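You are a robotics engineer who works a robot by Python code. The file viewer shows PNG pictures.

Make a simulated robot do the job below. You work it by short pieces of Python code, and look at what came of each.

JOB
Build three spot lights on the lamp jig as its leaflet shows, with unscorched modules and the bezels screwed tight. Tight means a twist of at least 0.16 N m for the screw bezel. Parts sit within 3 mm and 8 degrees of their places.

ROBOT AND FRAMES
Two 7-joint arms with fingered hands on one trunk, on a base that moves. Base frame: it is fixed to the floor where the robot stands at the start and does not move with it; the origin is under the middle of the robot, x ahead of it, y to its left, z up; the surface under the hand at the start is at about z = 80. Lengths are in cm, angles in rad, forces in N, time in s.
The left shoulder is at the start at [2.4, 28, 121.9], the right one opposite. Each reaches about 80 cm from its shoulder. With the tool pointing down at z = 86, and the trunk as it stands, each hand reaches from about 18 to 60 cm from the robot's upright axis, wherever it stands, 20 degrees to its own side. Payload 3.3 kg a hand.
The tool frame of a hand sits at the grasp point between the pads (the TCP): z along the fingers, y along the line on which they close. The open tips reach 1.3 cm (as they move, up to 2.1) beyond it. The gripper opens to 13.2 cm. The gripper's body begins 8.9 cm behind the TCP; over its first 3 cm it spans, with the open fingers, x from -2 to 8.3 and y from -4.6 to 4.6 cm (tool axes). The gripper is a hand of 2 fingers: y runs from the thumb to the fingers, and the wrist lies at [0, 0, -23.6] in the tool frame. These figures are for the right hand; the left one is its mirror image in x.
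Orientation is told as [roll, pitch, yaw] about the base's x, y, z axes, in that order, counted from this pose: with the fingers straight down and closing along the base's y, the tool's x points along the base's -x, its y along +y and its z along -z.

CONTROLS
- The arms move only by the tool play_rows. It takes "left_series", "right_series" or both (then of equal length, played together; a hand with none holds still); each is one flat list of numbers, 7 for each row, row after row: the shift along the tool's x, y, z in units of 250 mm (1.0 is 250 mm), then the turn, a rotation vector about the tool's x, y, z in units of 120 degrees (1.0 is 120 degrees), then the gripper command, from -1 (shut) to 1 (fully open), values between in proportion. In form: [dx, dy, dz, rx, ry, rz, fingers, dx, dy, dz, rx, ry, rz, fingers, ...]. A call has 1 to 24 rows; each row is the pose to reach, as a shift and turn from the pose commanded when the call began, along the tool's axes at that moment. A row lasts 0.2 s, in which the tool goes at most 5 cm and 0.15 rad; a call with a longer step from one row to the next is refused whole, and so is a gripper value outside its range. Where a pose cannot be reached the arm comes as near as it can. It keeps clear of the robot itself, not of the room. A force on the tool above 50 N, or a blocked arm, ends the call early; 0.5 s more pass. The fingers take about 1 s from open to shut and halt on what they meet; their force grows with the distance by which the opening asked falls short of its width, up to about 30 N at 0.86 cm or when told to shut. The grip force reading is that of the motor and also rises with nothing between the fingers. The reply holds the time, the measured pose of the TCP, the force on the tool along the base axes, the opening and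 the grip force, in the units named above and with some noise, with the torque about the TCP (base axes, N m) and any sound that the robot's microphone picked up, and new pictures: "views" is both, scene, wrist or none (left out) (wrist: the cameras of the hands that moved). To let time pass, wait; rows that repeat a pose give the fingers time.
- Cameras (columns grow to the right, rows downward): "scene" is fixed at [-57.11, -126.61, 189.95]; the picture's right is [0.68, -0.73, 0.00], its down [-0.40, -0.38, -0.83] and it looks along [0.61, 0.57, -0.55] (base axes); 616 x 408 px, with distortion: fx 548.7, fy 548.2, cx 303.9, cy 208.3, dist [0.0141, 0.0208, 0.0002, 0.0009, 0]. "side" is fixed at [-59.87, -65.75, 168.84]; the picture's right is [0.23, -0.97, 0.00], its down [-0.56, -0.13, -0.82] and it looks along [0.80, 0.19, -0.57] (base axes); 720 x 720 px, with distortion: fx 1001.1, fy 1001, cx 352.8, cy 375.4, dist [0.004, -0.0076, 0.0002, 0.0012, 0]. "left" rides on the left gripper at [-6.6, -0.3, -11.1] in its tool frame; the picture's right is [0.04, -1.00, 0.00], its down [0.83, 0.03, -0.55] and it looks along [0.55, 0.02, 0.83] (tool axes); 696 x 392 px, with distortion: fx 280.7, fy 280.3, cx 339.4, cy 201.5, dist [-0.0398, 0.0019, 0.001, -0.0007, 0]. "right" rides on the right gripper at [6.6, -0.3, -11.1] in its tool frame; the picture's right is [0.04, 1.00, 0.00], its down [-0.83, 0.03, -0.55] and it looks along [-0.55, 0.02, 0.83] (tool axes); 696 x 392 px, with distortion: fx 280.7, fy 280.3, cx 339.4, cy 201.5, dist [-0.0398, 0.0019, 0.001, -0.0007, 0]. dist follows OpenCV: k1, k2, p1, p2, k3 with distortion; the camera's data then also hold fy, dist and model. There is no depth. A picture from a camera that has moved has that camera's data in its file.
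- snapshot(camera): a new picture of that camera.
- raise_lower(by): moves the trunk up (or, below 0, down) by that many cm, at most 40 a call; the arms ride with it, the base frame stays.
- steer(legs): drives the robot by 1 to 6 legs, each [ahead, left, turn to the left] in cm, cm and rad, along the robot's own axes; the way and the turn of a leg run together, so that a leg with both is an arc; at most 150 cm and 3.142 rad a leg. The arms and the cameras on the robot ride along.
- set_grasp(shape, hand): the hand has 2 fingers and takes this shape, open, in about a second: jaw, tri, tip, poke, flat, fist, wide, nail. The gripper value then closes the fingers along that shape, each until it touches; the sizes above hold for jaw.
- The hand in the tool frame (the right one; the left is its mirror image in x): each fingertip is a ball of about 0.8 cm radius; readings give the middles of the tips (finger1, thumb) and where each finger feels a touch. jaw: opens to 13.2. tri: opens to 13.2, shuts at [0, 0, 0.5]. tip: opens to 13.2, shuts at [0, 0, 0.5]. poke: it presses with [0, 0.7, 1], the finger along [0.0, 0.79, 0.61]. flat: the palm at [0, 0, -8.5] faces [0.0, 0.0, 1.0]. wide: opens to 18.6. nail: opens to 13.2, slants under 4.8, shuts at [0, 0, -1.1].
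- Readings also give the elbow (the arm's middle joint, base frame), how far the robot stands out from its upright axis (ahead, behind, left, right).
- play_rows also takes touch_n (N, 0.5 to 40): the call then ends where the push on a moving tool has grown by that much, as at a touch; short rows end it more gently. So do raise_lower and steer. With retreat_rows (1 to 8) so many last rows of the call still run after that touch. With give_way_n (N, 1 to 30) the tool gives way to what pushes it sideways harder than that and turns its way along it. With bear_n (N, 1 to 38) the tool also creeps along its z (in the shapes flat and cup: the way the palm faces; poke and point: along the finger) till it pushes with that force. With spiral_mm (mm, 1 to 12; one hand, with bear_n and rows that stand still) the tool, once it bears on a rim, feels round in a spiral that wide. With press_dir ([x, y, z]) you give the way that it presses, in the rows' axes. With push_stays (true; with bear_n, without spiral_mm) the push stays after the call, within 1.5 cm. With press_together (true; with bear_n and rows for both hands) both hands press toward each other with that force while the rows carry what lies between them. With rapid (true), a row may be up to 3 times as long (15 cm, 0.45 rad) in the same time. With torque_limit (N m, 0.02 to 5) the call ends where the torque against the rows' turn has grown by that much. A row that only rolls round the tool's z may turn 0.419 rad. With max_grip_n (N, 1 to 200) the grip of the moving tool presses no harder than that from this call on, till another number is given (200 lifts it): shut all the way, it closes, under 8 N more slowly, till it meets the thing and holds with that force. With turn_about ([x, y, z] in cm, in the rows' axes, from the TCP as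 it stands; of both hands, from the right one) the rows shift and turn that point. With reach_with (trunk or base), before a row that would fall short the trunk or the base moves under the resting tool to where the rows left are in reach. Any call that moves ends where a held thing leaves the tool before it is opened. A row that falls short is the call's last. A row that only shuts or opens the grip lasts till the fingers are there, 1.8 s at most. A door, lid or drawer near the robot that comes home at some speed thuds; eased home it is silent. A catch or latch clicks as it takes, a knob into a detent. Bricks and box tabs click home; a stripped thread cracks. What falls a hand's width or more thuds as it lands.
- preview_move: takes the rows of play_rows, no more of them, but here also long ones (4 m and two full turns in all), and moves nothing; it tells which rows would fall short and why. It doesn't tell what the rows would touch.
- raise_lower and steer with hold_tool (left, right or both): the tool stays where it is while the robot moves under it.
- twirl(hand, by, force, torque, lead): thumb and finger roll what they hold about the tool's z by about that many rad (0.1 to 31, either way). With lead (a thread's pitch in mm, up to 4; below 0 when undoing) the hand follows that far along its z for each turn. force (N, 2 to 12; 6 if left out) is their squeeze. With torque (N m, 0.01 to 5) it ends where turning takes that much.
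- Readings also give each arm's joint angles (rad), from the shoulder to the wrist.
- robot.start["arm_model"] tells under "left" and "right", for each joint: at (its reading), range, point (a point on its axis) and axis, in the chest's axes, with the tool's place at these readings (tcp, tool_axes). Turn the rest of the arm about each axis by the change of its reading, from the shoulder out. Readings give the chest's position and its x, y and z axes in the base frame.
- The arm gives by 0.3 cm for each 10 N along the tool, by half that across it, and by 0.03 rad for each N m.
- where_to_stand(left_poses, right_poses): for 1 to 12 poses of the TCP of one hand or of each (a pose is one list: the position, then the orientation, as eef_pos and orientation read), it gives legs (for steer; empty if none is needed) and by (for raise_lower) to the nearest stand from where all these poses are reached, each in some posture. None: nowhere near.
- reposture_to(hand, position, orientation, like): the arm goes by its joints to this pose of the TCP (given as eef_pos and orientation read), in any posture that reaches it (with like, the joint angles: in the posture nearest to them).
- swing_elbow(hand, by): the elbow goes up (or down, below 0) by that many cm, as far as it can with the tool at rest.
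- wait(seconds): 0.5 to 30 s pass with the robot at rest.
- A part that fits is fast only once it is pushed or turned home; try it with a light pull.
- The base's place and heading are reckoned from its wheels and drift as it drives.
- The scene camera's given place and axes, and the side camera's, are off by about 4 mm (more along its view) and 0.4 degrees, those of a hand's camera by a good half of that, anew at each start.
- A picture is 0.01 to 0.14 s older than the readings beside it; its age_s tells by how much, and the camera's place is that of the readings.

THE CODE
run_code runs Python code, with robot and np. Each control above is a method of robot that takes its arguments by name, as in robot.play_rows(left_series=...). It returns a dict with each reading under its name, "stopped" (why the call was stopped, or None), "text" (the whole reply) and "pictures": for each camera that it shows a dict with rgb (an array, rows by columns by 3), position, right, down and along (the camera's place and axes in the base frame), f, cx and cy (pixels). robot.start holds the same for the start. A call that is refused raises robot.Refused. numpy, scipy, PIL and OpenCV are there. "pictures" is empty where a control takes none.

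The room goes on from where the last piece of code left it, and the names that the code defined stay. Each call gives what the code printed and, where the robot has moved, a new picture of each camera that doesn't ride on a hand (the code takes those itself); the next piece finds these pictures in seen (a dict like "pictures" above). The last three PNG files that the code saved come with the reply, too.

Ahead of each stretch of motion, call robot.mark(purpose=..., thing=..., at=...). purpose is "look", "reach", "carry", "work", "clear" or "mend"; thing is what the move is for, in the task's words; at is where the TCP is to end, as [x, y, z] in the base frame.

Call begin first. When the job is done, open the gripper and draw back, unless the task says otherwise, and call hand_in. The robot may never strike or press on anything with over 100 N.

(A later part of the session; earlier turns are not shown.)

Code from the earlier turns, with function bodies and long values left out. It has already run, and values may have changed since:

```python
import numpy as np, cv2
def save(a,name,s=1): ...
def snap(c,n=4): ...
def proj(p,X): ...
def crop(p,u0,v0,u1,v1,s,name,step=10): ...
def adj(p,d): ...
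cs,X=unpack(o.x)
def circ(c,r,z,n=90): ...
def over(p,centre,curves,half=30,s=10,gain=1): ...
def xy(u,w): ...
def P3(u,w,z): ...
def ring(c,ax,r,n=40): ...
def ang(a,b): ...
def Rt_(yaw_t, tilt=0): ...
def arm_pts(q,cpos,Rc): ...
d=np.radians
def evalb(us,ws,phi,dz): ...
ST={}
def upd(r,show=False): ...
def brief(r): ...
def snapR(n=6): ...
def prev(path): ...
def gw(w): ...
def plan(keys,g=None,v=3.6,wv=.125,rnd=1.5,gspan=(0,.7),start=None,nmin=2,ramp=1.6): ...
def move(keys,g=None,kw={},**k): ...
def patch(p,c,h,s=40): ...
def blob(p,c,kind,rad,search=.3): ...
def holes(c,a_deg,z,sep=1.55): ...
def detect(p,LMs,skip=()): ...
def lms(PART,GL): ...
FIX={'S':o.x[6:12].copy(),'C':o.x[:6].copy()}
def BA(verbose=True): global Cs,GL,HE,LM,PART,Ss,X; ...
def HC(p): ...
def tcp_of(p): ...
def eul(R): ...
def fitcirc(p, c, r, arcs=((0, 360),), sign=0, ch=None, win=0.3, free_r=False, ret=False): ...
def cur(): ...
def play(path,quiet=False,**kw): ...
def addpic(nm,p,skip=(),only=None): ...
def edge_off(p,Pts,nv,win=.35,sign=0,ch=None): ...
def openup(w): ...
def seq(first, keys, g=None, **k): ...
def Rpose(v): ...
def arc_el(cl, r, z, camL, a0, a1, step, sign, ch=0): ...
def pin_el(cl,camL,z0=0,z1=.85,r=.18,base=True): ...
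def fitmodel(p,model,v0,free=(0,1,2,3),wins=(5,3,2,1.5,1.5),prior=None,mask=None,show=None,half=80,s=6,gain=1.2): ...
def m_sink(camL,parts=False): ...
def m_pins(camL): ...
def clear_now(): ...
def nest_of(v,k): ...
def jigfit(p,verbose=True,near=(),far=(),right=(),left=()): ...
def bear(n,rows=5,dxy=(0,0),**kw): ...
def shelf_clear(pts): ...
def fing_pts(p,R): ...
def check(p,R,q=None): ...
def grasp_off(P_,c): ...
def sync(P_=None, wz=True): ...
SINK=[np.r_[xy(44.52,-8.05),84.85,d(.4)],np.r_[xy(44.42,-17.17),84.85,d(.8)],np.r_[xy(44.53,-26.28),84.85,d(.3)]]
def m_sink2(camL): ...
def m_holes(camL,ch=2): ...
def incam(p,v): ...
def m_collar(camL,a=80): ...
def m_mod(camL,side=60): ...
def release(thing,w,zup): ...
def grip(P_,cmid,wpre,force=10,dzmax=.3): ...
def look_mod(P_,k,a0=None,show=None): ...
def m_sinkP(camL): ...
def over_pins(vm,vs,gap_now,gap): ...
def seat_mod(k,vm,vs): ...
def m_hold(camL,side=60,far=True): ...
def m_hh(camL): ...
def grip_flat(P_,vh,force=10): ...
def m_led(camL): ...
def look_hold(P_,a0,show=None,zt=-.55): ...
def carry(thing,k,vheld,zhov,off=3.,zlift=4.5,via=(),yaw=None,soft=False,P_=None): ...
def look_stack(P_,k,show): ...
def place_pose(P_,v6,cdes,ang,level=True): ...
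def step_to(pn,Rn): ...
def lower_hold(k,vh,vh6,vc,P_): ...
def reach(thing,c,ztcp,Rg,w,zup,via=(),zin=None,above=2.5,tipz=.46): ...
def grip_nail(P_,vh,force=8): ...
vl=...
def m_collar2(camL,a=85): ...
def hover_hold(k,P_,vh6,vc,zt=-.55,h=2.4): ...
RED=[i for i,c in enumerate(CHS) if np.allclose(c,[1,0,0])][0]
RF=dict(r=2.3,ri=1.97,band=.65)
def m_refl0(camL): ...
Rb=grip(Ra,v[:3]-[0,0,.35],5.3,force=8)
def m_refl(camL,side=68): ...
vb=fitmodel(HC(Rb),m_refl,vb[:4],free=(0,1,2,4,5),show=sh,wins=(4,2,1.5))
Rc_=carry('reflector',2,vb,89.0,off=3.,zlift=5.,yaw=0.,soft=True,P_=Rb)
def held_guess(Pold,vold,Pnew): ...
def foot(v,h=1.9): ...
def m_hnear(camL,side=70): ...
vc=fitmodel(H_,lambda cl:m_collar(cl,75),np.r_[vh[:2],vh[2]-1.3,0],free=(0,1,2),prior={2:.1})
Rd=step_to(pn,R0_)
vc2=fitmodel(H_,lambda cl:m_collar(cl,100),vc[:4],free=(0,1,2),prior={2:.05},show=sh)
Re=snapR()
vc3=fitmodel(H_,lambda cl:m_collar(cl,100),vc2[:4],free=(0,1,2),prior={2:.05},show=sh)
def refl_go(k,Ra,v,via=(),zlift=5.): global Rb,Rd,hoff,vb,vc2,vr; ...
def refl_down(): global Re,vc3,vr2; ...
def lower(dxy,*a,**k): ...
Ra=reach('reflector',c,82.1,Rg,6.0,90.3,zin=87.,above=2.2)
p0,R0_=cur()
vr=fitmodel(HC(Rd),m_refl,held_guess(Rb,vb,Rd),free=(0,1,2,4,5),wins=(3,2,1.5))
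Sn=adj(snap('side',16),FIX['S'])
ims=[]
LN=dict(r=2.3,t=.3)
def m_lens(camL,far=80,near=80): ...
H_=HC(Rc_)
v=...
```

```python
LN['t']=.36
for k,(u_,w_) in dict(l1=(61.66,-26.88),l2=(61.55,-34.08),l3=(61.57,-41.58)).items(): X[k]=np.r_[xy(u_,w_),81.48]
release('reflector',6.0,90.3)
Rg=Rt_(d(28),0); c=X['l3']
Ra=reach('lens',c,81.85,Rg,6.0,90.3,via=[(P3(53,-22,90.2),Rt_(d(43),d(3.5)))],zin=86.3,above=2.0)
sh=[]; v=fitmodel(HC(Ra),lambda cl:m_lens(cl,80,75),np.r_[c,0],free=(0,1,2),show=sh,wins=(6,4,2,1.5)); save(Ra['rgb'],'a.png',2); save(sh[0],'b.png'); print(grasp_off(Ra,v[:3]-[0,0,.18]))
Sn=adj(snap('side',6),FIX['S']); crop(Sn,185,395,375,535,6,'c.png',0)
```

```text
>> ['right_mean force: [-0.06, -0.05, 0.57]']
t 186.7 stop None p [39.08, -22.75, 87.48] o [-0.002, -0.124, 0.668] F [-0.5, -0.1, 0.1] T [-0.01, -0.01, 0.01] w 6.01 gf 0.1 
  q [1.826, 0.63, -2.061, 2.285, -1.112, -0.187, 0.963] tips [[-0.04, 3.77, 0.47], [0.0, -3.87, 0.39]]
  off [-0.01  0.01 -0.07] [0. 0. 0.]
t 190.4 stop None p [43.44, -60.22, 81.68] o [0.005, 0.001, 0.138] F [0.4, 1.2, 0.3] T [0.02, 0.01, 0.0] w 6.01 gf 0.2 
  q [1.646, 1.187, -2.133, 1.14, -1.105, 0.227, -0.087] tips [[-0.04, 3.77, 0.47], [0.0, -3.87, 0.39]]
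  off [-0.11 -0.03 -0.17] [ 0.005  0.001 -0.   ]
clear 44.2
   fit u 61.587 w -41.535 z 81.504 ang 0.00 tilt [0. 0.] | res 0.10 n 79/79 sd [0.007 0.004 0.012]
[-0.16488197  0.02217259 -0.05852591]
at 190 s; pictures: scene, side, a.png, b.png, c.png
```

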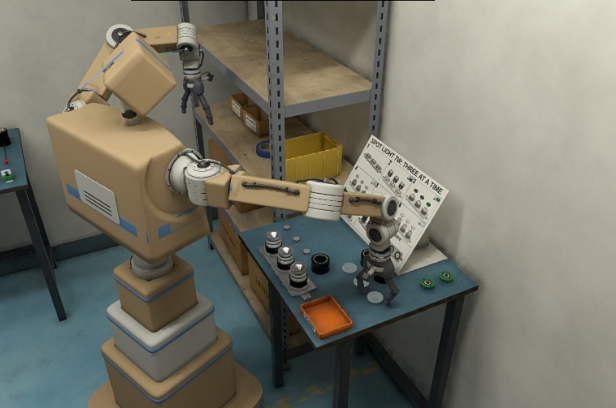

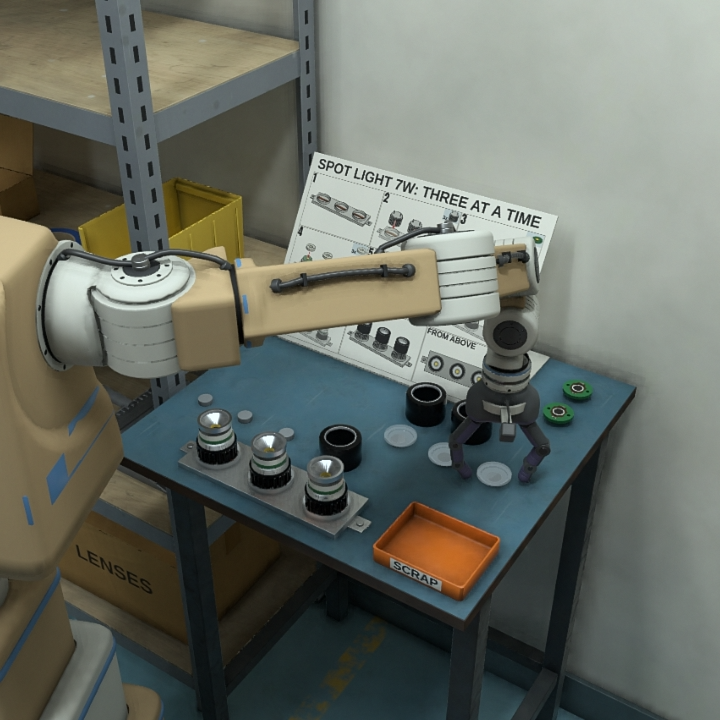

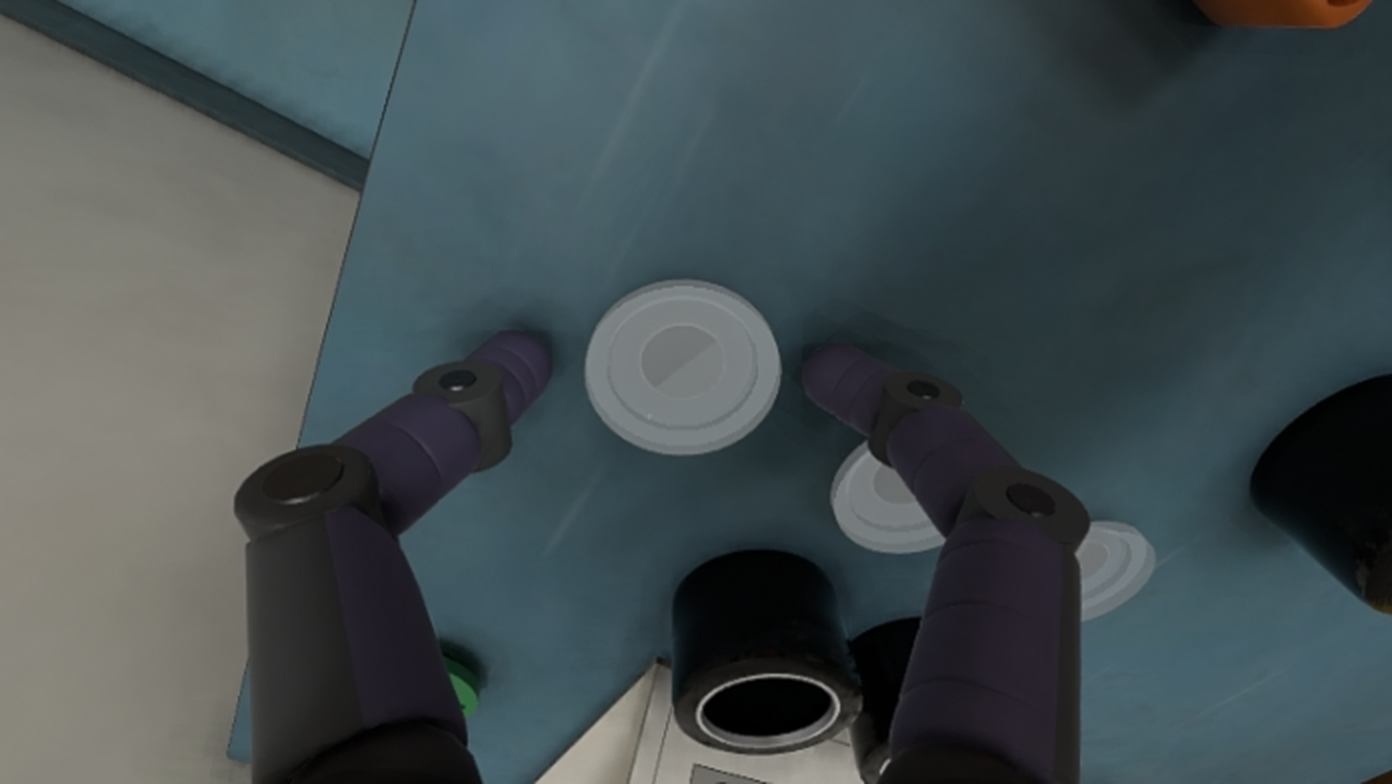

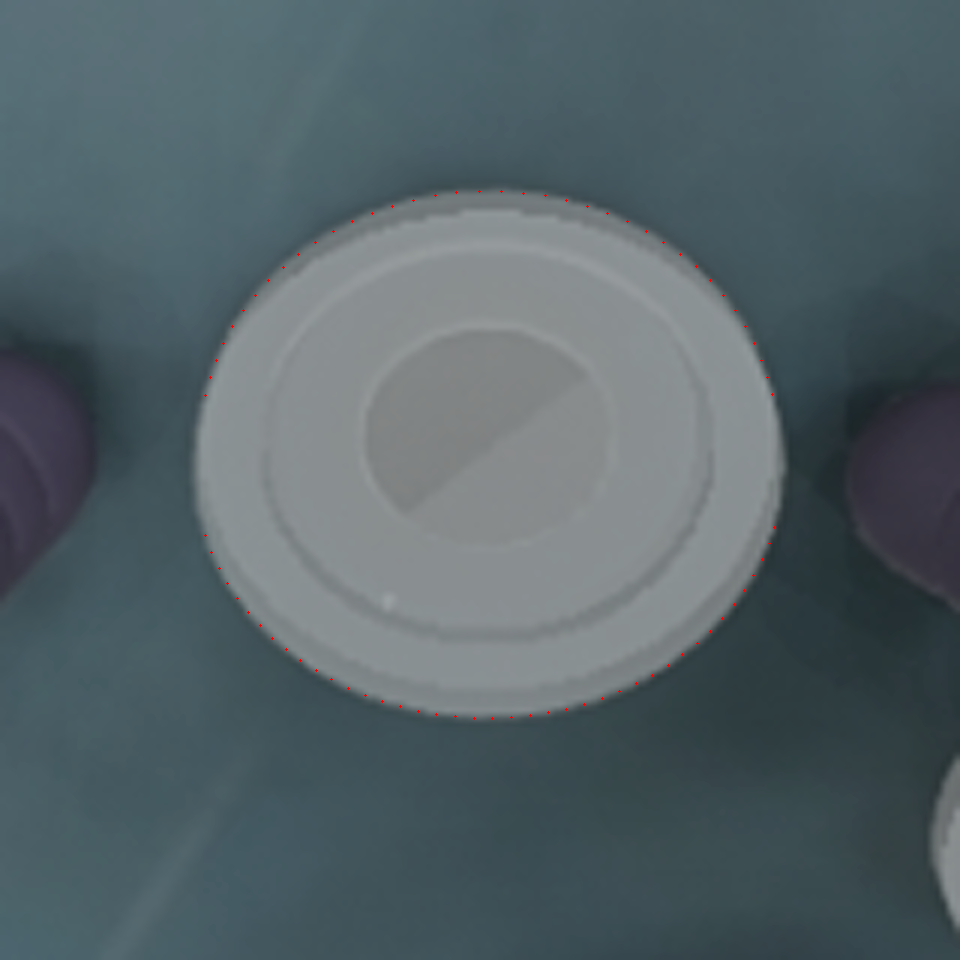

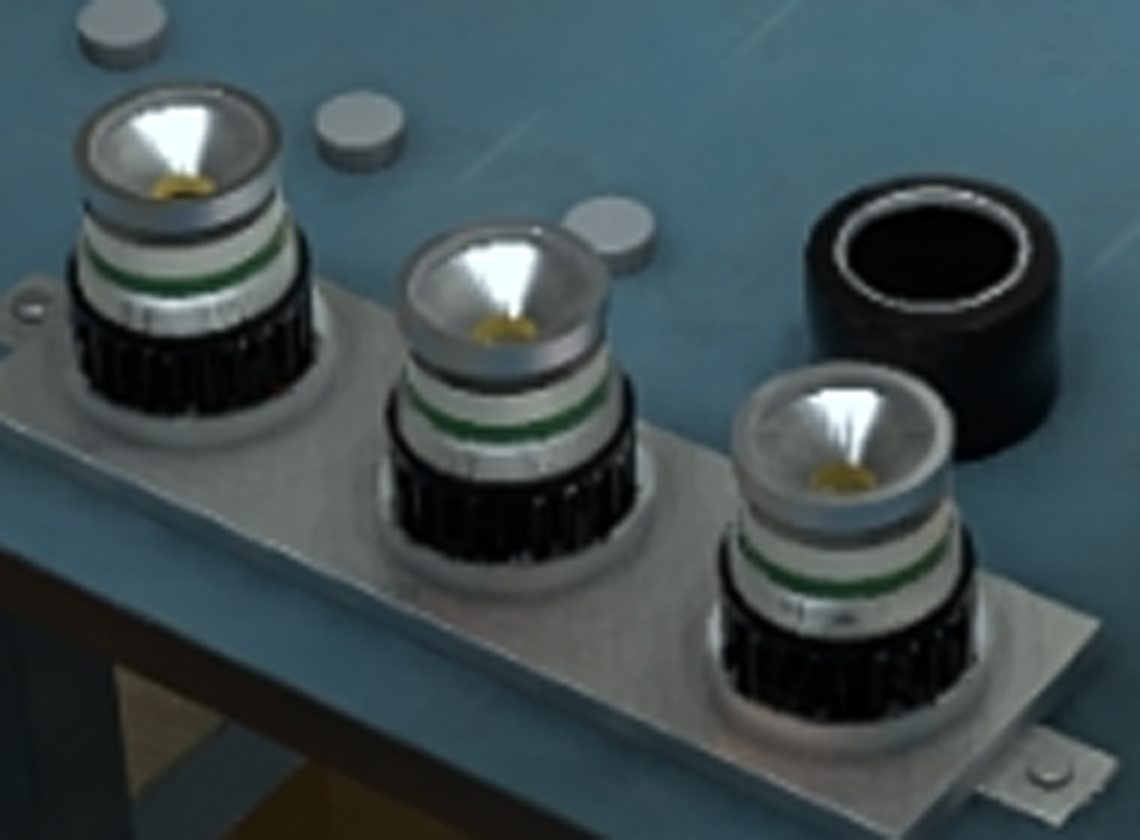

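```python
def m_lensh(camL): return m_lens(camL,62,72)
def lens_go(k,Ra,v,via=(),zlift=5.,yaw=0.):
    global Rb,vb,Rc_,vl,vr,vc
    Rb=grip(Ra,v[:3]-[0,0,.16],5.3,force=7); sh=[]
    vb=fitmodel(HC(Rb),m_lensh,v[:4],free=(0,1,2,4,5),wins=(5,3,2,1.5),show=sh,s=4,prior={4:.05,5:.05}); print(grasp_off(Rb,vb[:3]))
    save(sh[0],'c.png')
    assert 3.85<ST['right_grip_width']<4.4 and abs(vb[4:]).max()<.07 and -.42<grasp_off(Rb,vb[:3])[2]<.02
    Rc_=carry('lens',k,vb,89.3,off=3.3,zlift=zlift,yaw=yaw,soft=True,P_=Rb,via=via)
    save(Rc_['rgb'],'a.png',2)
    H_=HC(Rc_); sh=[]; vl0=held_guess(Rb,vb,Rc_)
    vl=fitmodel(H_,m_lensh,vl0,free=(0,1,2,4,5),show=sh,wins=(4,3,2,1.5),s=4,prior={4:.05,5:.05})
    print('slip',(vl-vl0).round(3))
    vc=fitmodel(H_,lambda cl:m_collar(cl,95),np.r_[SINK[k][:2],84.72,0],free=(0,1,2),prior={2:.1},wins=(6,4,2,1.5))
    vr=fitmodel(H_,m_rtop,np.r_[vc[:2],vc[2]+2.72,0],free=(0,1,2,4,5),show=sh,wins=(4,3,2,1.5),s=4,prior={2:.1,4:.02,5:.02})
    save(np.hstack(sh),'b.png'); print('reflector - collar',(vr-vc).round(3))
def m_rtop(camL,a=50): return arc_el((0,0),RF['r'],0,camL,a,360-a,4,0,0)+arc_el((0,0),1.95,0,camL,a,360-a,4,0,0)+arc_el((0,0),.67,-1.4,camL,0,350,10,0,2)
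lens_go(2,Ra,v)
```

```text
grasp offset (tool) [-0.16  0.02 -0.08]
  >> ['right_touch: [[-0.04, 2.31, 0.58], [0.03, -2.29, 0.54]]']
t 192.3 stop None p [43.65, -60.17, 81.97] o [0.005, 0.001, 0.139] F [0.1, -0.5, 1.0] T [0.0, 0.0, 0.05] w 4.12 gf 7.2 
  q [1.651, 1.183, -2.129, 1.143, -1.11, 0.223, -0.084] tips [[0.01, 2.92, 0.43], [0.02, -2.9, 0.56]]
  off [-0.06 -0.02  0.04] [0.005 0.001 0.001]
   fit u 61.370 w -41.513 z 81.516 ang 0.00 tilt [ 0.6 -1.1] | res 0.10 n 69/69 sd [0.012 0.006 0.028 0.007 0.008]
[ 0.04557682 -0.05451806 -0.11986305]
  >> ['right_touch: [[-0.06, 2.39, 0.48], [-0.03, -2.24, 0.49]]']
t 196.1 stop None p [36.0, -39.58, 89.73] o [0.005, 0.001, 0.139] F [0.3, 0.1, -0.2] T [0.03, 0.0, -0.02] w 4.1 gf 7.1 
  q [2.0, 1.211, -2.115, 2.281, -1.356, 0.003, 0.941] tips [[0.01, 2.92, 0.43], [0.02, -2.9, 0.56]]
  off [-0.11 -0.12  0.09] [0.005 0.001 0.001]
   fit u 47.238 w -24.616 z 89.200 ang -0.04 tilt [ 1.  -1.5] | res 0.10 n 59/69 sd [0.013 0.007 0.031 0.008 0.009]
slip [ 0.032  0.009 -0.039  0.     0.004 -0.011]
   fit u 44.417 w -26.070 z 84.645 ang 0.00 tilt [0. 0.] | res 0.18 n 34/43 sd [0.005 0.006 0.057]
   fit u 44.384 w -26.050 z 87.393 ang 0.00 tilt [ 0.3 -0.8] | res 0.20 n 130/168 sd [0.004 0.003 0.016 0.006 0.005]
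reflector - collar [-0.024  0.03   2.748  0.    -0.    -0.015]
at 196 s; pictures: scene, side, c.png, a.png, b.png
```

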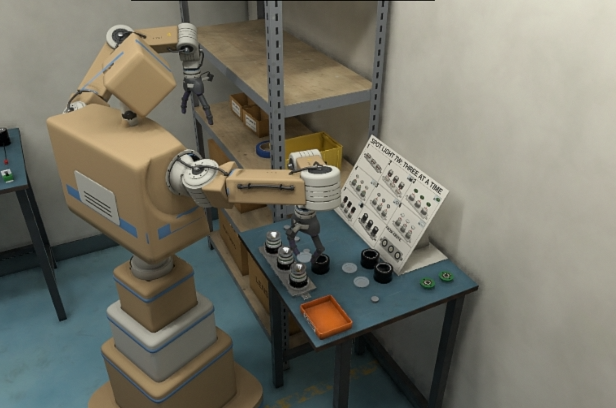

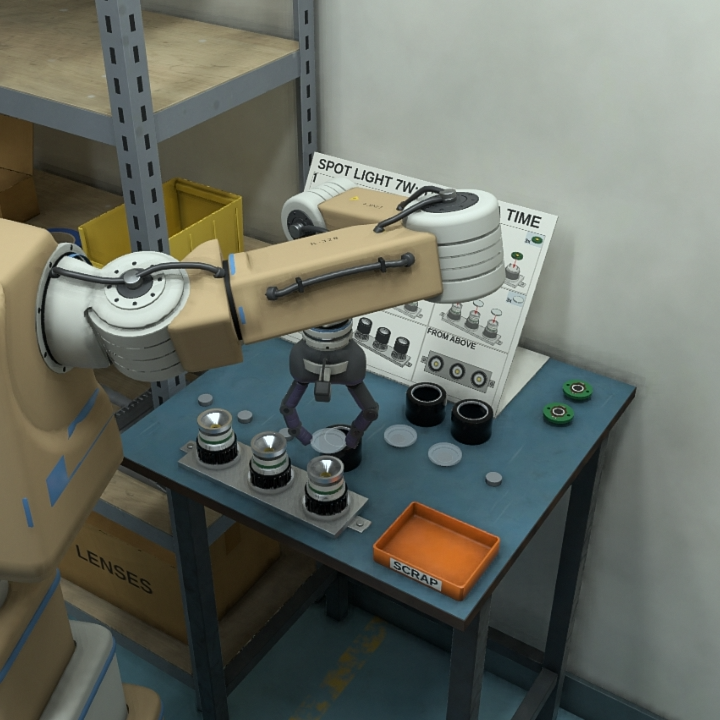

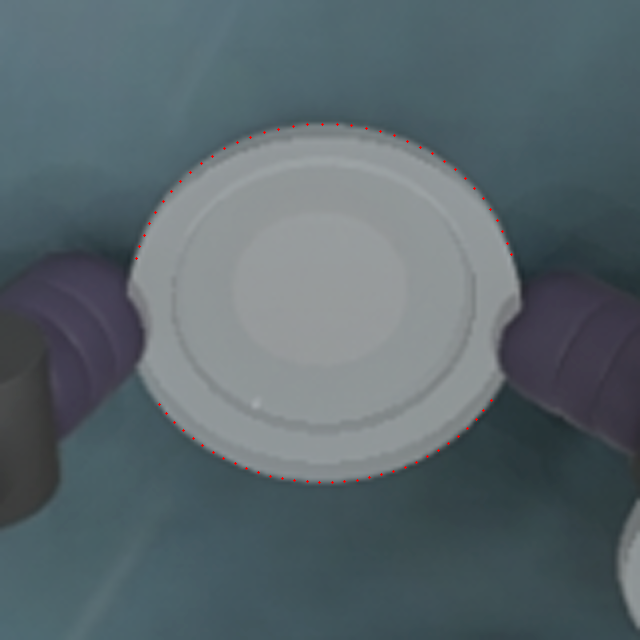

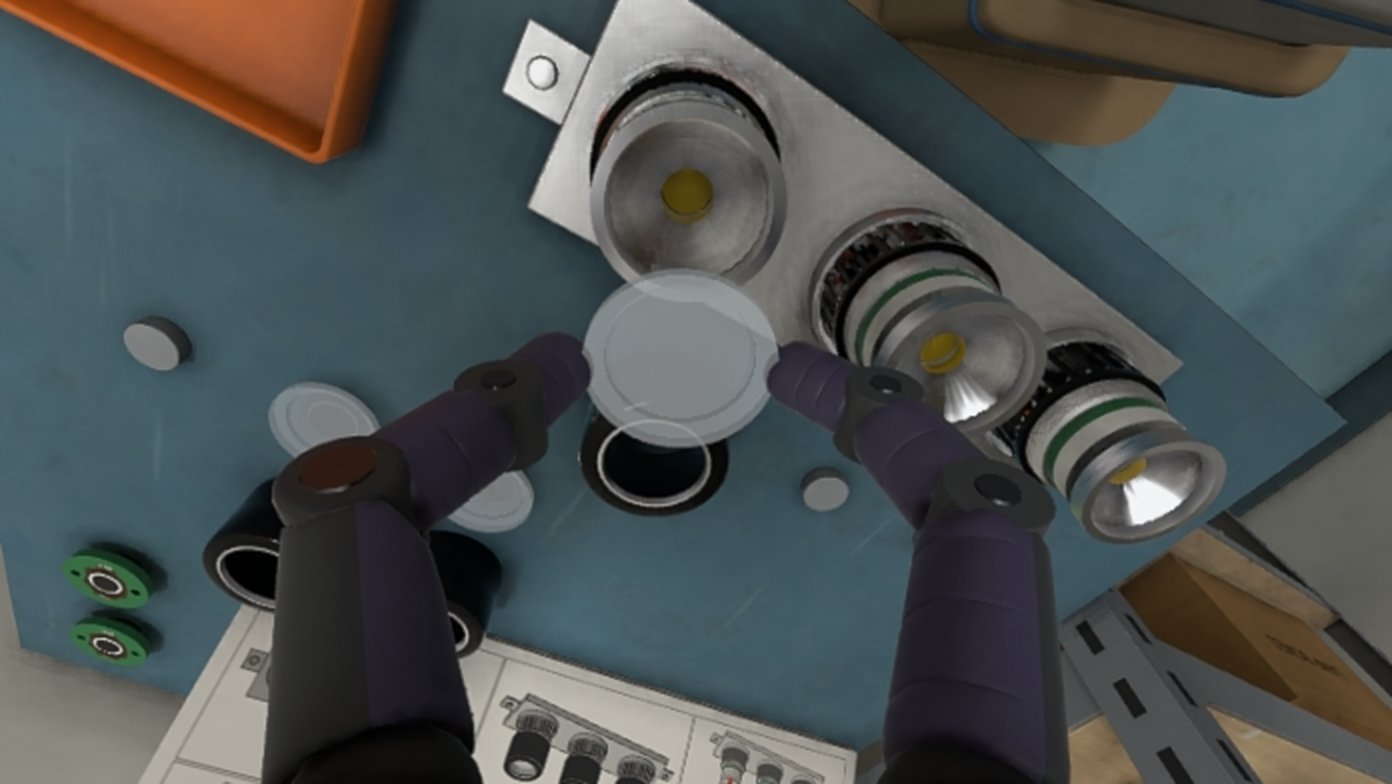

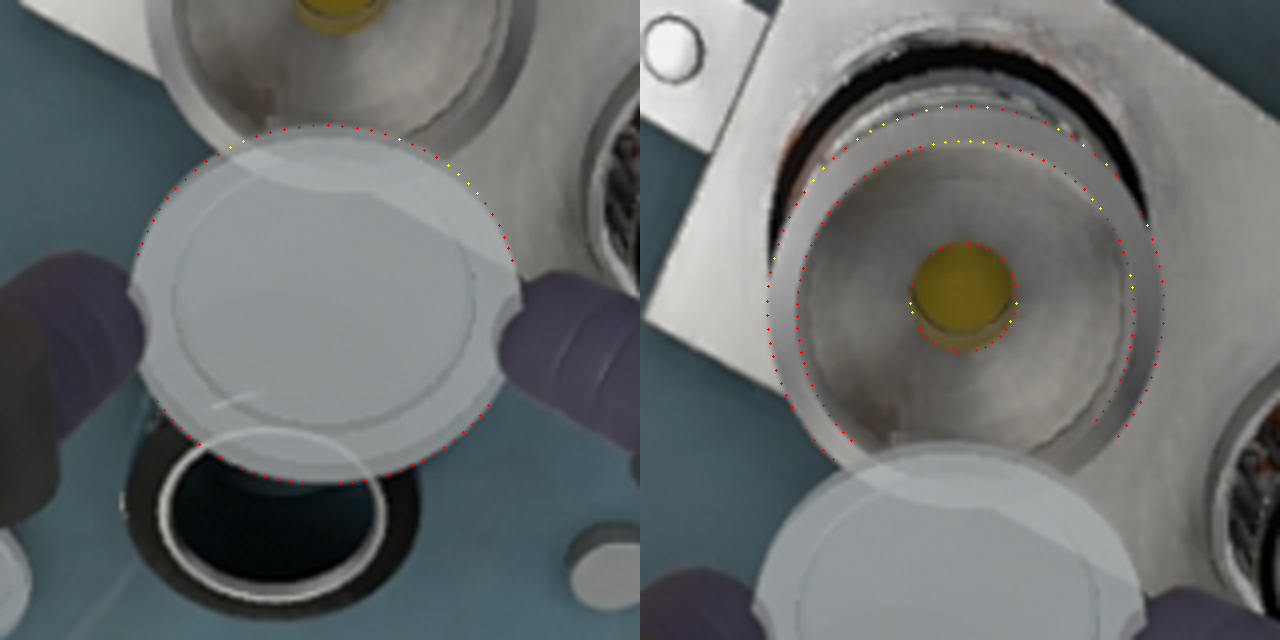

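```python
def lens_over():
    global Rd,vl,vc2,roff,vl_
    roff=(vr-vc)[:3]; assert np.linalg.norm(roff[:2])<.2
    vl=(vl+held_guess(Rb,vb,Rc_))/2; vl_=vl.copy()
    p0,R0_=cur(); Rd=step_to(p0+(vr[:3]+[0,0,1.2]-vl[:3]),R0_)
    H_=HC(Rd); sh=[]; vl=held_guess(Rc_,vl_,Rd)
    v2=fitmodel(H_,lambda cl:m_lens(cl,62,72),vl,free=(0,1),show=sh,wins=(2,1.5),s=4)
    vc2=fitmodel(H_,lambda cl:m_collar(cl,100),vc[:4],free=(0,1,2),prior={2:.05},show=sh,s=4)
    save(np.hstack(sh),'c.png')
    print('lens - reflector',(vl[:3]-vc2[:3]-roff).round(3),(v2[:3]-vc2[:3]-roff).round(3))
lens_over()
```

```text
>> ['right_touch: [[0.02, 2.27, 0.52], [0.02, -2.19, 0.53]]']
t 197.7 stop None p [32.92, -39.9, 89.0] o [0.005, 0.001, 0.138] F [0.1, -0.4, -0.1] T [0.01, 0.02, -0.01] w 4.1 gf 7.0 
  q [1.991, 1.295, -2.119, 2.395, -1.379, -0.047, 0.977] tips [[0.01, 2.92, 0.43], [0.02, -2.9, 0.56]]
  off [-0.03 -0.08 -0.01] [ 0.005  0.001 -0.   ]
   fit u 44.609 w -26.097 z 88.724 ang -0.03 tilt [ 0.7 -1.3] | res 0.10 n 62/69 sd [0.004 0.005]
   fit u 44.558 w -26.199 z 84.675 ang 0.00 tilt [0. 0.] | res 0.10 n 40/41 sd [0.01  0.006 0.048]
lens - reflector [0.101 0.039 1.301] [0.107 0.048 1.301]
at 198 s; pictures: scene, side, c.png
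```

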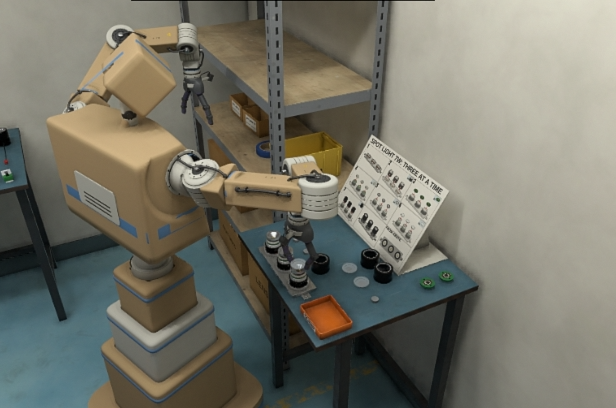

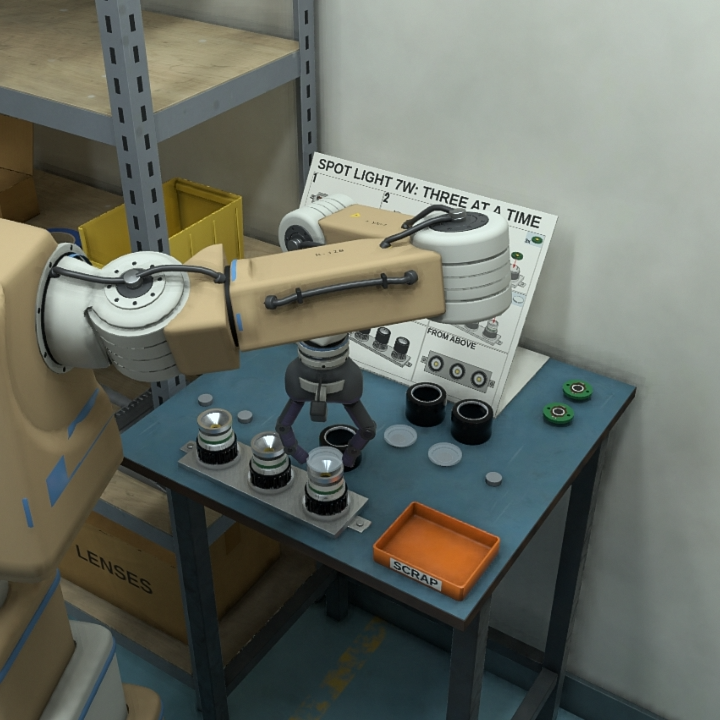

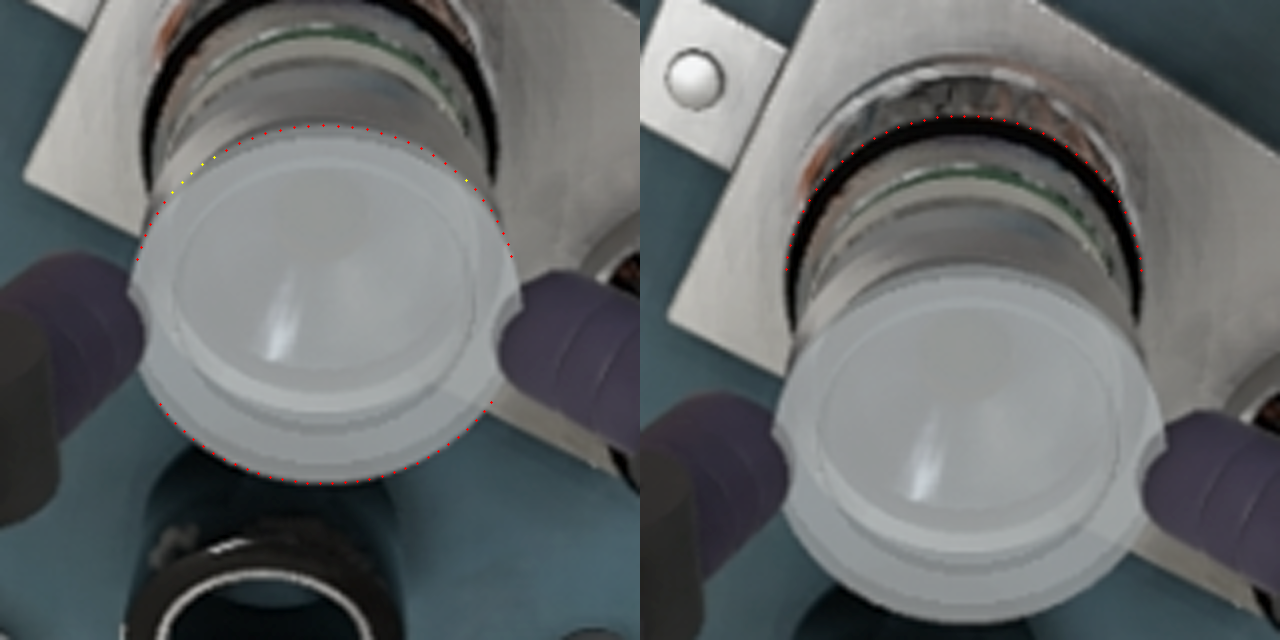

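```python
def lens_down():
    global Re,ve,vc3
    e=vl[:3]-vc2[:3]-roff
    r=lower(-e[:2],0,max(.15,e[2]-.9),.75,touch=4.,step=.125)
    Re=snapR(); H_=HC(Re); sh=[]; g=held_guess(Rc_,vl_,Re)
    ve=fitmodel(H_,m_lensh,g,free=(0,1,2,4,5),show=sh,wins=(3,2,1.5),s=5,prior={4:.05,5:.05})
    vc3=fitmodel(H_,lambda cl:m_collar(cl,100),vc2[:4],free=(0,1,2),prior={2:.05},show=sh,s=5)
    save(np.hstack(sh),'c.png'); print('lens - reflector',(ve[:3]-vc3[:3]-roff).round(3),(g[:3]-vc3[:3]-roff).round(3))
lens_down()
```

```text
>> ['right_touch: [[0.0, 2.29, 0.5], [0.03, -2.24, 0.45]]']
t 199.7 stop None p [33.02, -39.83, 87.88] o [0.005, 0.001, 0.139] F [-0.7, -0.9, 3.2] T [0.03, 0.01, -0.02] w 4.09 gf 7.1 
  q [1.951, 1.288, -2.131, 2.377, -1.349, -0.086, 0.96] tips [[-0.01, 2.75, 0.49], [0.01, -2.78, 0.34]]
  off [0.17 0.03 0.02] [0.005 0.001 0.001]
   fit u 44.522 w -26.024 z 87.635 ang -0.06 tilt [1.3 0.5] | res 0.10 n 53/69 sd [0.014 0.008 0.034 0.008 0.009]
   fit u 44.465 w -26.066 z 84.632 ang 0.00 tilt [0. 0.] | res 0.10 n 41/41 sd [0.01  0.006 0.044]
lens - reflector [ 0.093 -0.011  0.254] [0.115 0.028 0.149]
at 200 s; pictures: scene, side, c.png
```

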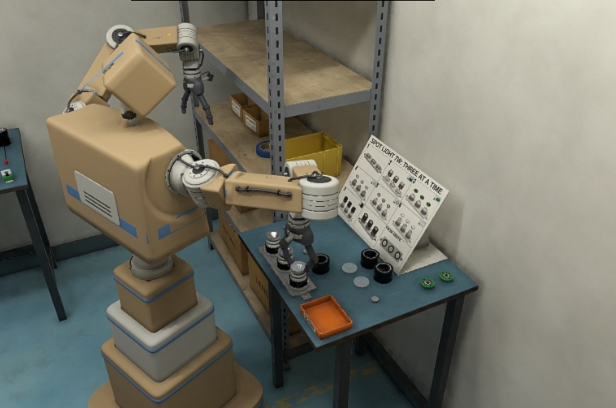

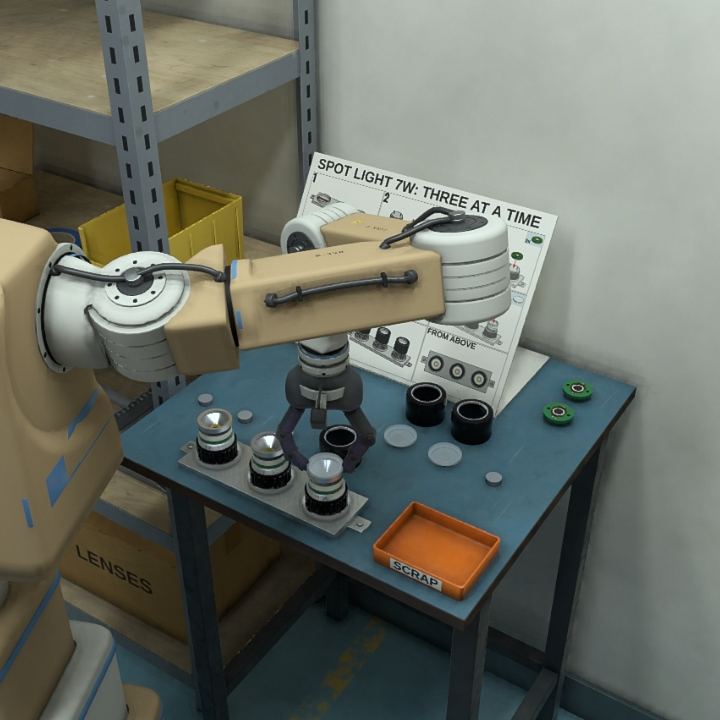

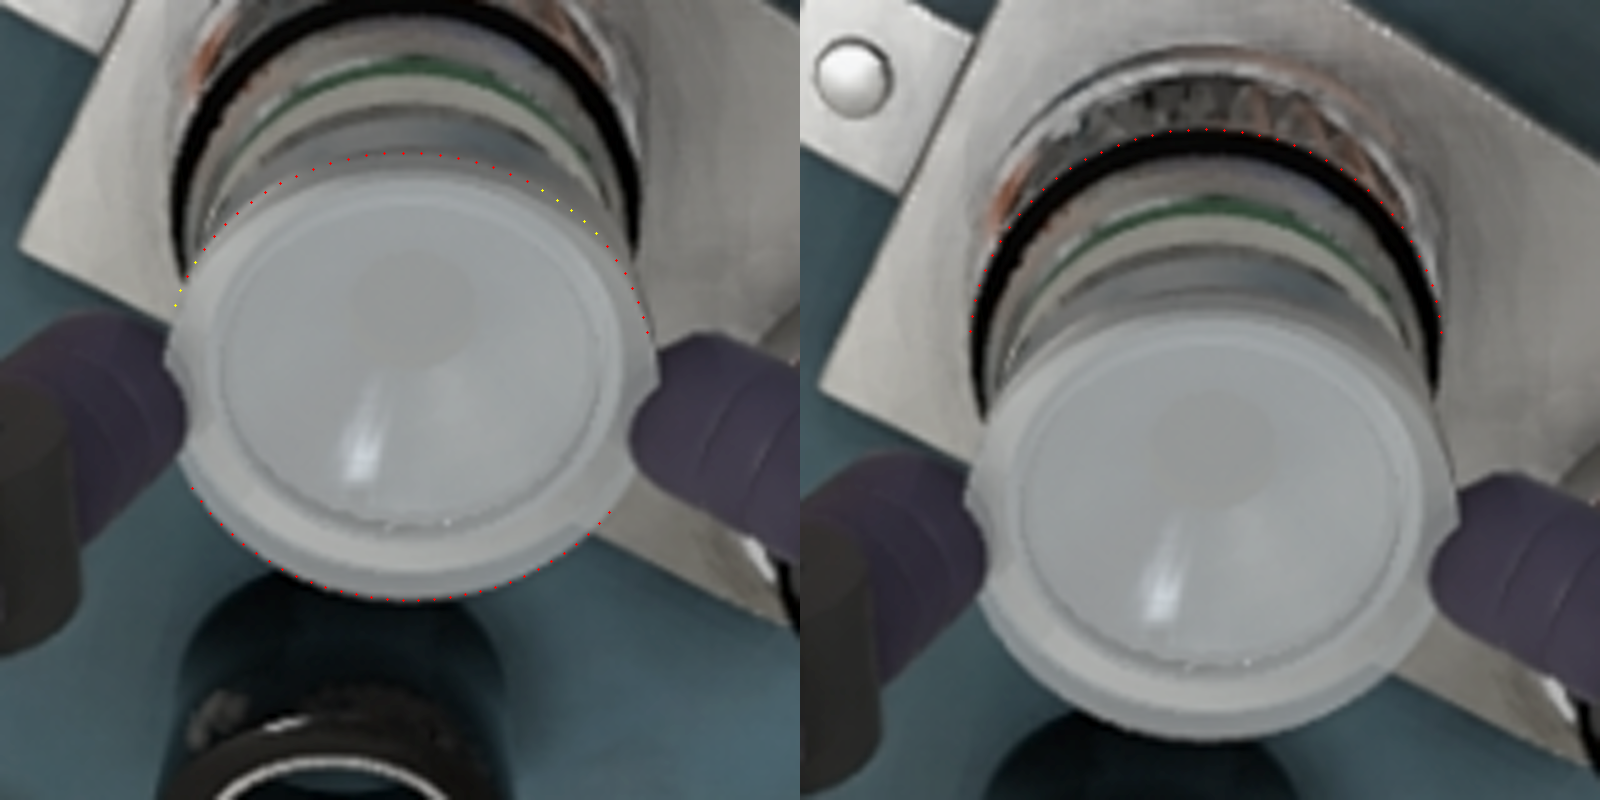

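```python
release('lens',6.0,90.3)
Rg=Rt_(d(28),0); c=X['l2']
Ra=reach('lens',c,81.85,Rg,6.0,90.3,via=[(P3(51,-29.2,89.9),Rg)],zin=86.5,above=2.0)
sh=[]; v=fitmodel(HC(Ra),lambda cl:m_lens(cl,80,75),np.r_[c,0],free=(0,1,2),show=sh,wins=(6,4,2,1.5)); save(Ra['rgb'],'a.png',2); print(grasp_off(Ra,v[:3]-[0,0,.18]))
Sn=adj(snap('side',6),FIX['S']); crop(Sn,185,395,375,535,6,'c.png',0)
```

```text
>> ['right_mean force: [-0.06, 0.18, 1.28]']
t 200.7 stop None p [33.02, -39.8, 87.9] o [0.005, 0.001, 0.139] F [0.2, 0.6, 0.3] T [0.02, -0.01, 0.0] w 5.97 gf 0.1 
  q [1.948, 1.288, -2.133, 2.375, -1.346, -0.089, 0.96] tips [[0.05, 3.87, 0.56], [-0.05, -3.82, 0.52]]
  off [0.17 0.06 0.04] [0.005 0.001 0.001]
t 203.1 stop None p [45.99, -53.27, 81.73] o [0.005, 0.001, 0.139] F [0.0, -0.9, 0.0] T [0.0, 0.0, 0.01] w 5.99 gf 0.0 
  q [1.719, 1.093, -2.199, 1.342, -1.077, 0.171, 0.183] tips [[0.05, 3.87, 0.56], [-0.05, -3.82, 0.52]]
  off [-0.12 -0.13 -0.12] [0.005 0.001 0.001]
clear 36.9
   fit u 61.680 w -33.979 z 81.480 ang 0.00 tilt [0. 0.] | res 0.10 n 79/79 sd [0.007 0.004 0.012]
[-0.17590971 -0.0210443  -0.032075  ]
at 203 s; pictures: scene, side, a.png, c.png
```

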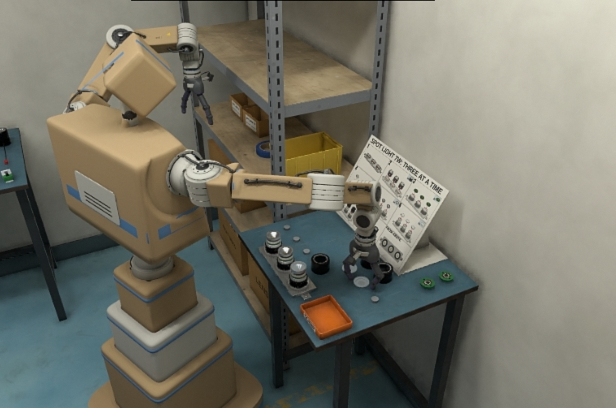

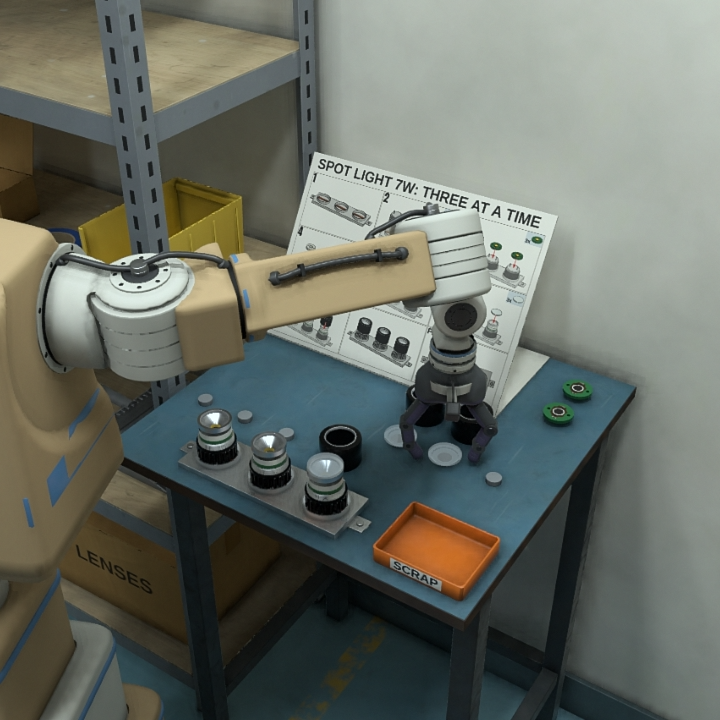

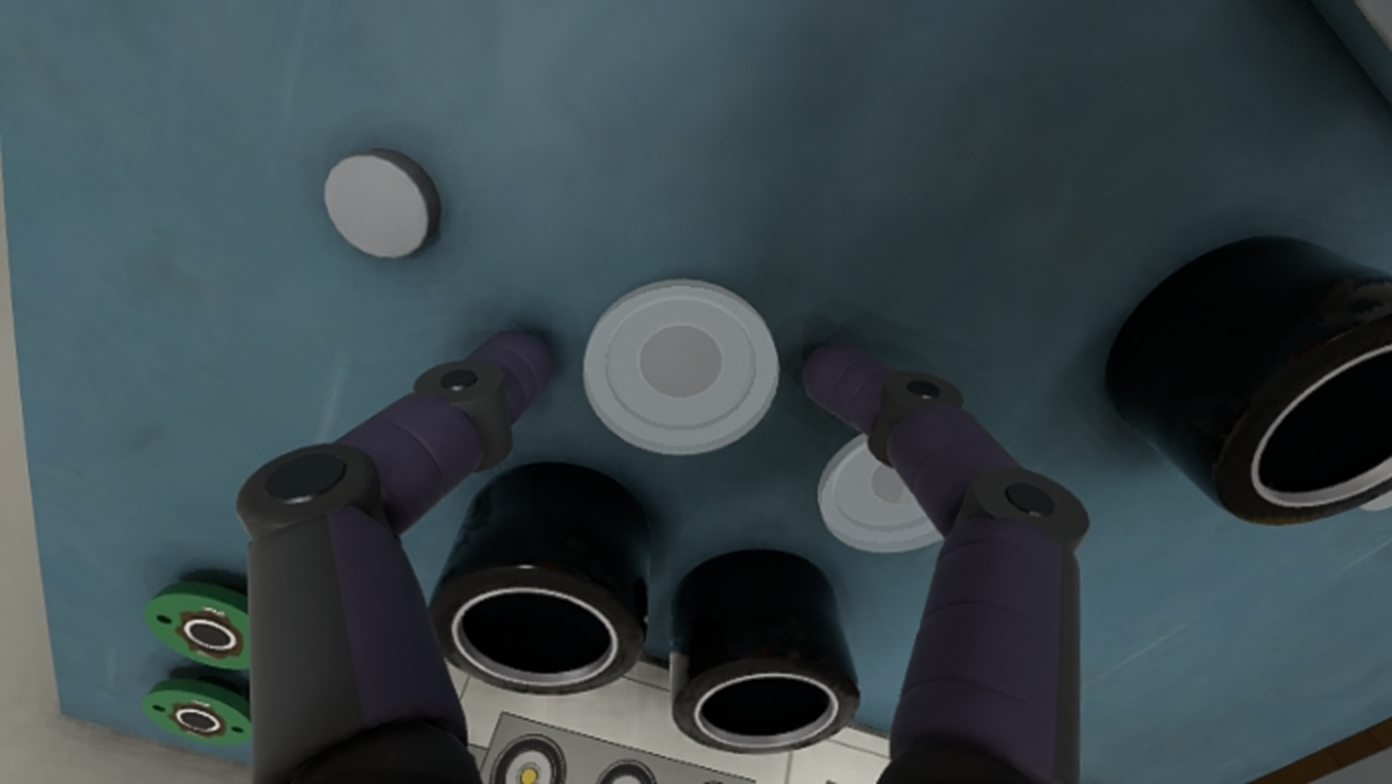

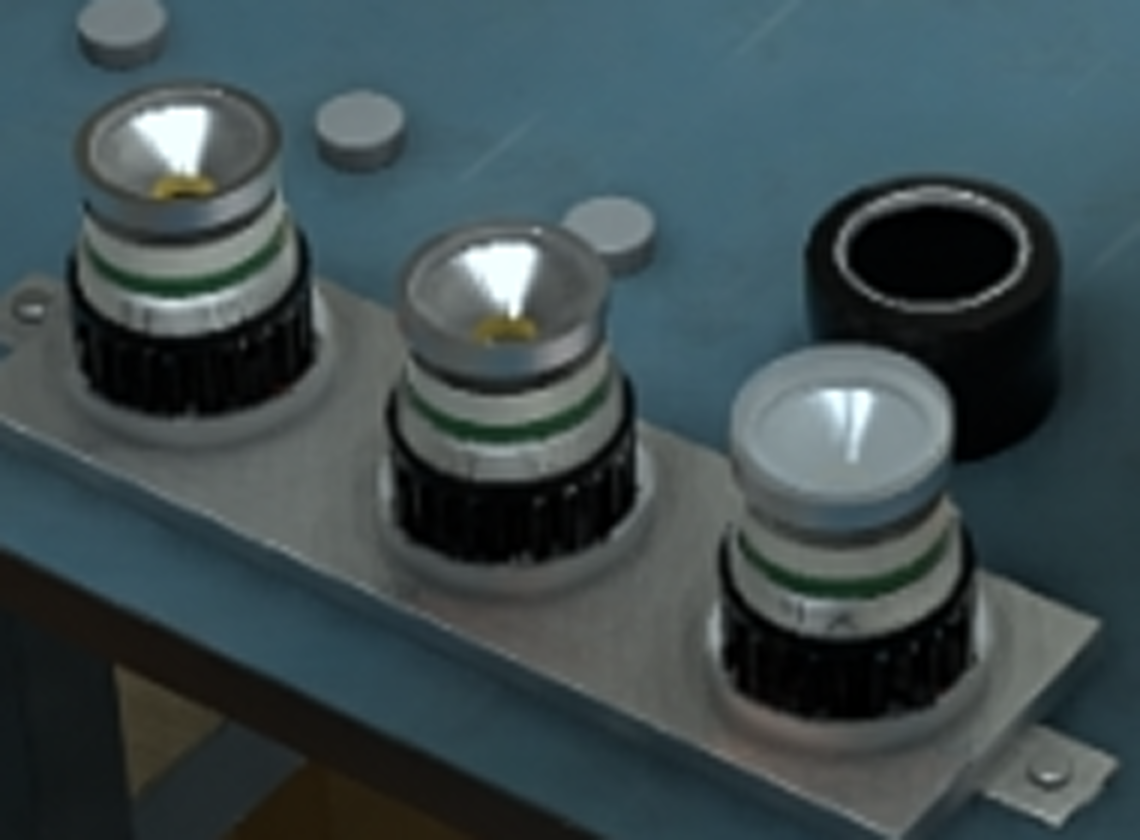

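```python
lens_go(1,Ra,v,zlift=5.5)
assert np.linalg.norm((vl-held_guess(Rb,vb,Rc_))[:3])<.15 and abs(vl[4:]).max()<.06
lens_over()
```

```text
grasp offset (tool) [-0.18 -0.02 -0.05]
  >> ['right_touch: [[0.09, 2.21, 0.49], [0.08, -2.17, 0.49]]']
t 204.5 stop None p [46.14, -53.42, 81.89] o [0.005, 0.001, 0.138] F [0.4, -0.1, 0.3] T [0.01, -0.01, 0.04] w 4.19 gf 7.0 
  q [1.719, 1.089, -2.199, 1.333, -1.077, 0.176, 0.18] tips [[-0.01, 2.87, 0.51], [-0.03, -2.87, 0.57]]
  off [-0.14 -0.28 -0.01] [ 0.005  0.001 -0.   ]
   fit u 61.638 w -34.032 z 81.606 ang 0.00 tilt [ 0.3 -0.9] | res 0.08 n 69/69 sd [0.011 0.005 0.028 0.007 0.008]
[ 0.06720726 -0.04194577 -0.18713429]
  >> ['right_touch: [[0.12, 2.26, 0.48], [0.08, -2.39, 0.54]]']
t 208.1 stop None p [39.13, -30.89, 89.53] o [0.005, 0.001, 0.138] F [0.9, 0.1, 0.8] T [-0.01, -0.02, 0.01] w 4.19 gf 7.3 
  q [1.922, 0.852, -2.065, 2.229, -1.246, 0.023, 1.237] tips [[-0.02, 2.73, 0.51], [-0.03, -2.87, 0.57]]
  off [-0.02 -0.02 -0.04] [ 0.005  0.001 -0.   ]
   fit u 47.124 w -15.425 z 89.315 ang -0.06 tilt [ 1. -1.] | res 0.09 n 61/69 sd [0.014 0.007 0.031 0.008 0.008]
slip [ 0.002 -0.029 -0.026  0.     0.013 -0.005]
   fit u 44.408 w -17.083 z 84.692 ang 0.00 tilt [0. 0.] | res 0.31 n 31/43 sd [0.007 0.006 0.06 ]
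   fit u 44.385 w -17.079 z 87.487 ang 0.00 tilt [ 0.3 -1. ] | res 0.20 n 119/168 sd [0.004 0.003 0.017 0.005 0.005]
reflector - collar [-2.100e-02  1.200e-02  2.795e+00  0.000e+00 -1.000e-03 -1.900e-02]
  >> ['right_touch: [[0.07, 2.29, 0.49], [0.1, -2.34, 0.49]]']
t 209.4 stop None p [36.03, -31.47, 88.98] o [0.005, -0.001, 0.138] F [-0.8, 0.5, -0.5] T [-0.03, 0.02, -0.02] w 4.19 gf 6.8 
  q [1.908, 0.908, -2.073, 2.358, -1.255, -0.042, 1.306] tips [[-0.02, 2.73, 0.51], [-0.03, -2.87, 0.57]]
  off [0.02 0.03 0.05] [ 0.005 -0.001 -0.   ]
   fit u 44.559 w -17.095 z 88.557 ang -0.05 tilt [ 0.7 -1.2] | res 0.09 n 59/69 sd [0.004 0.005]
   fit u 44.512 w -17.137 z 84.658 ang 0.00 tilt [0. 0.] | res 0.15 n 36/41 sd [0.011 0.006 0.048]
lens - reflector [0.084 0.014 1.104] [0.079 0.011 1.104]
at 209 s; pictures: scene, side, a.png, b.png, c.png
```

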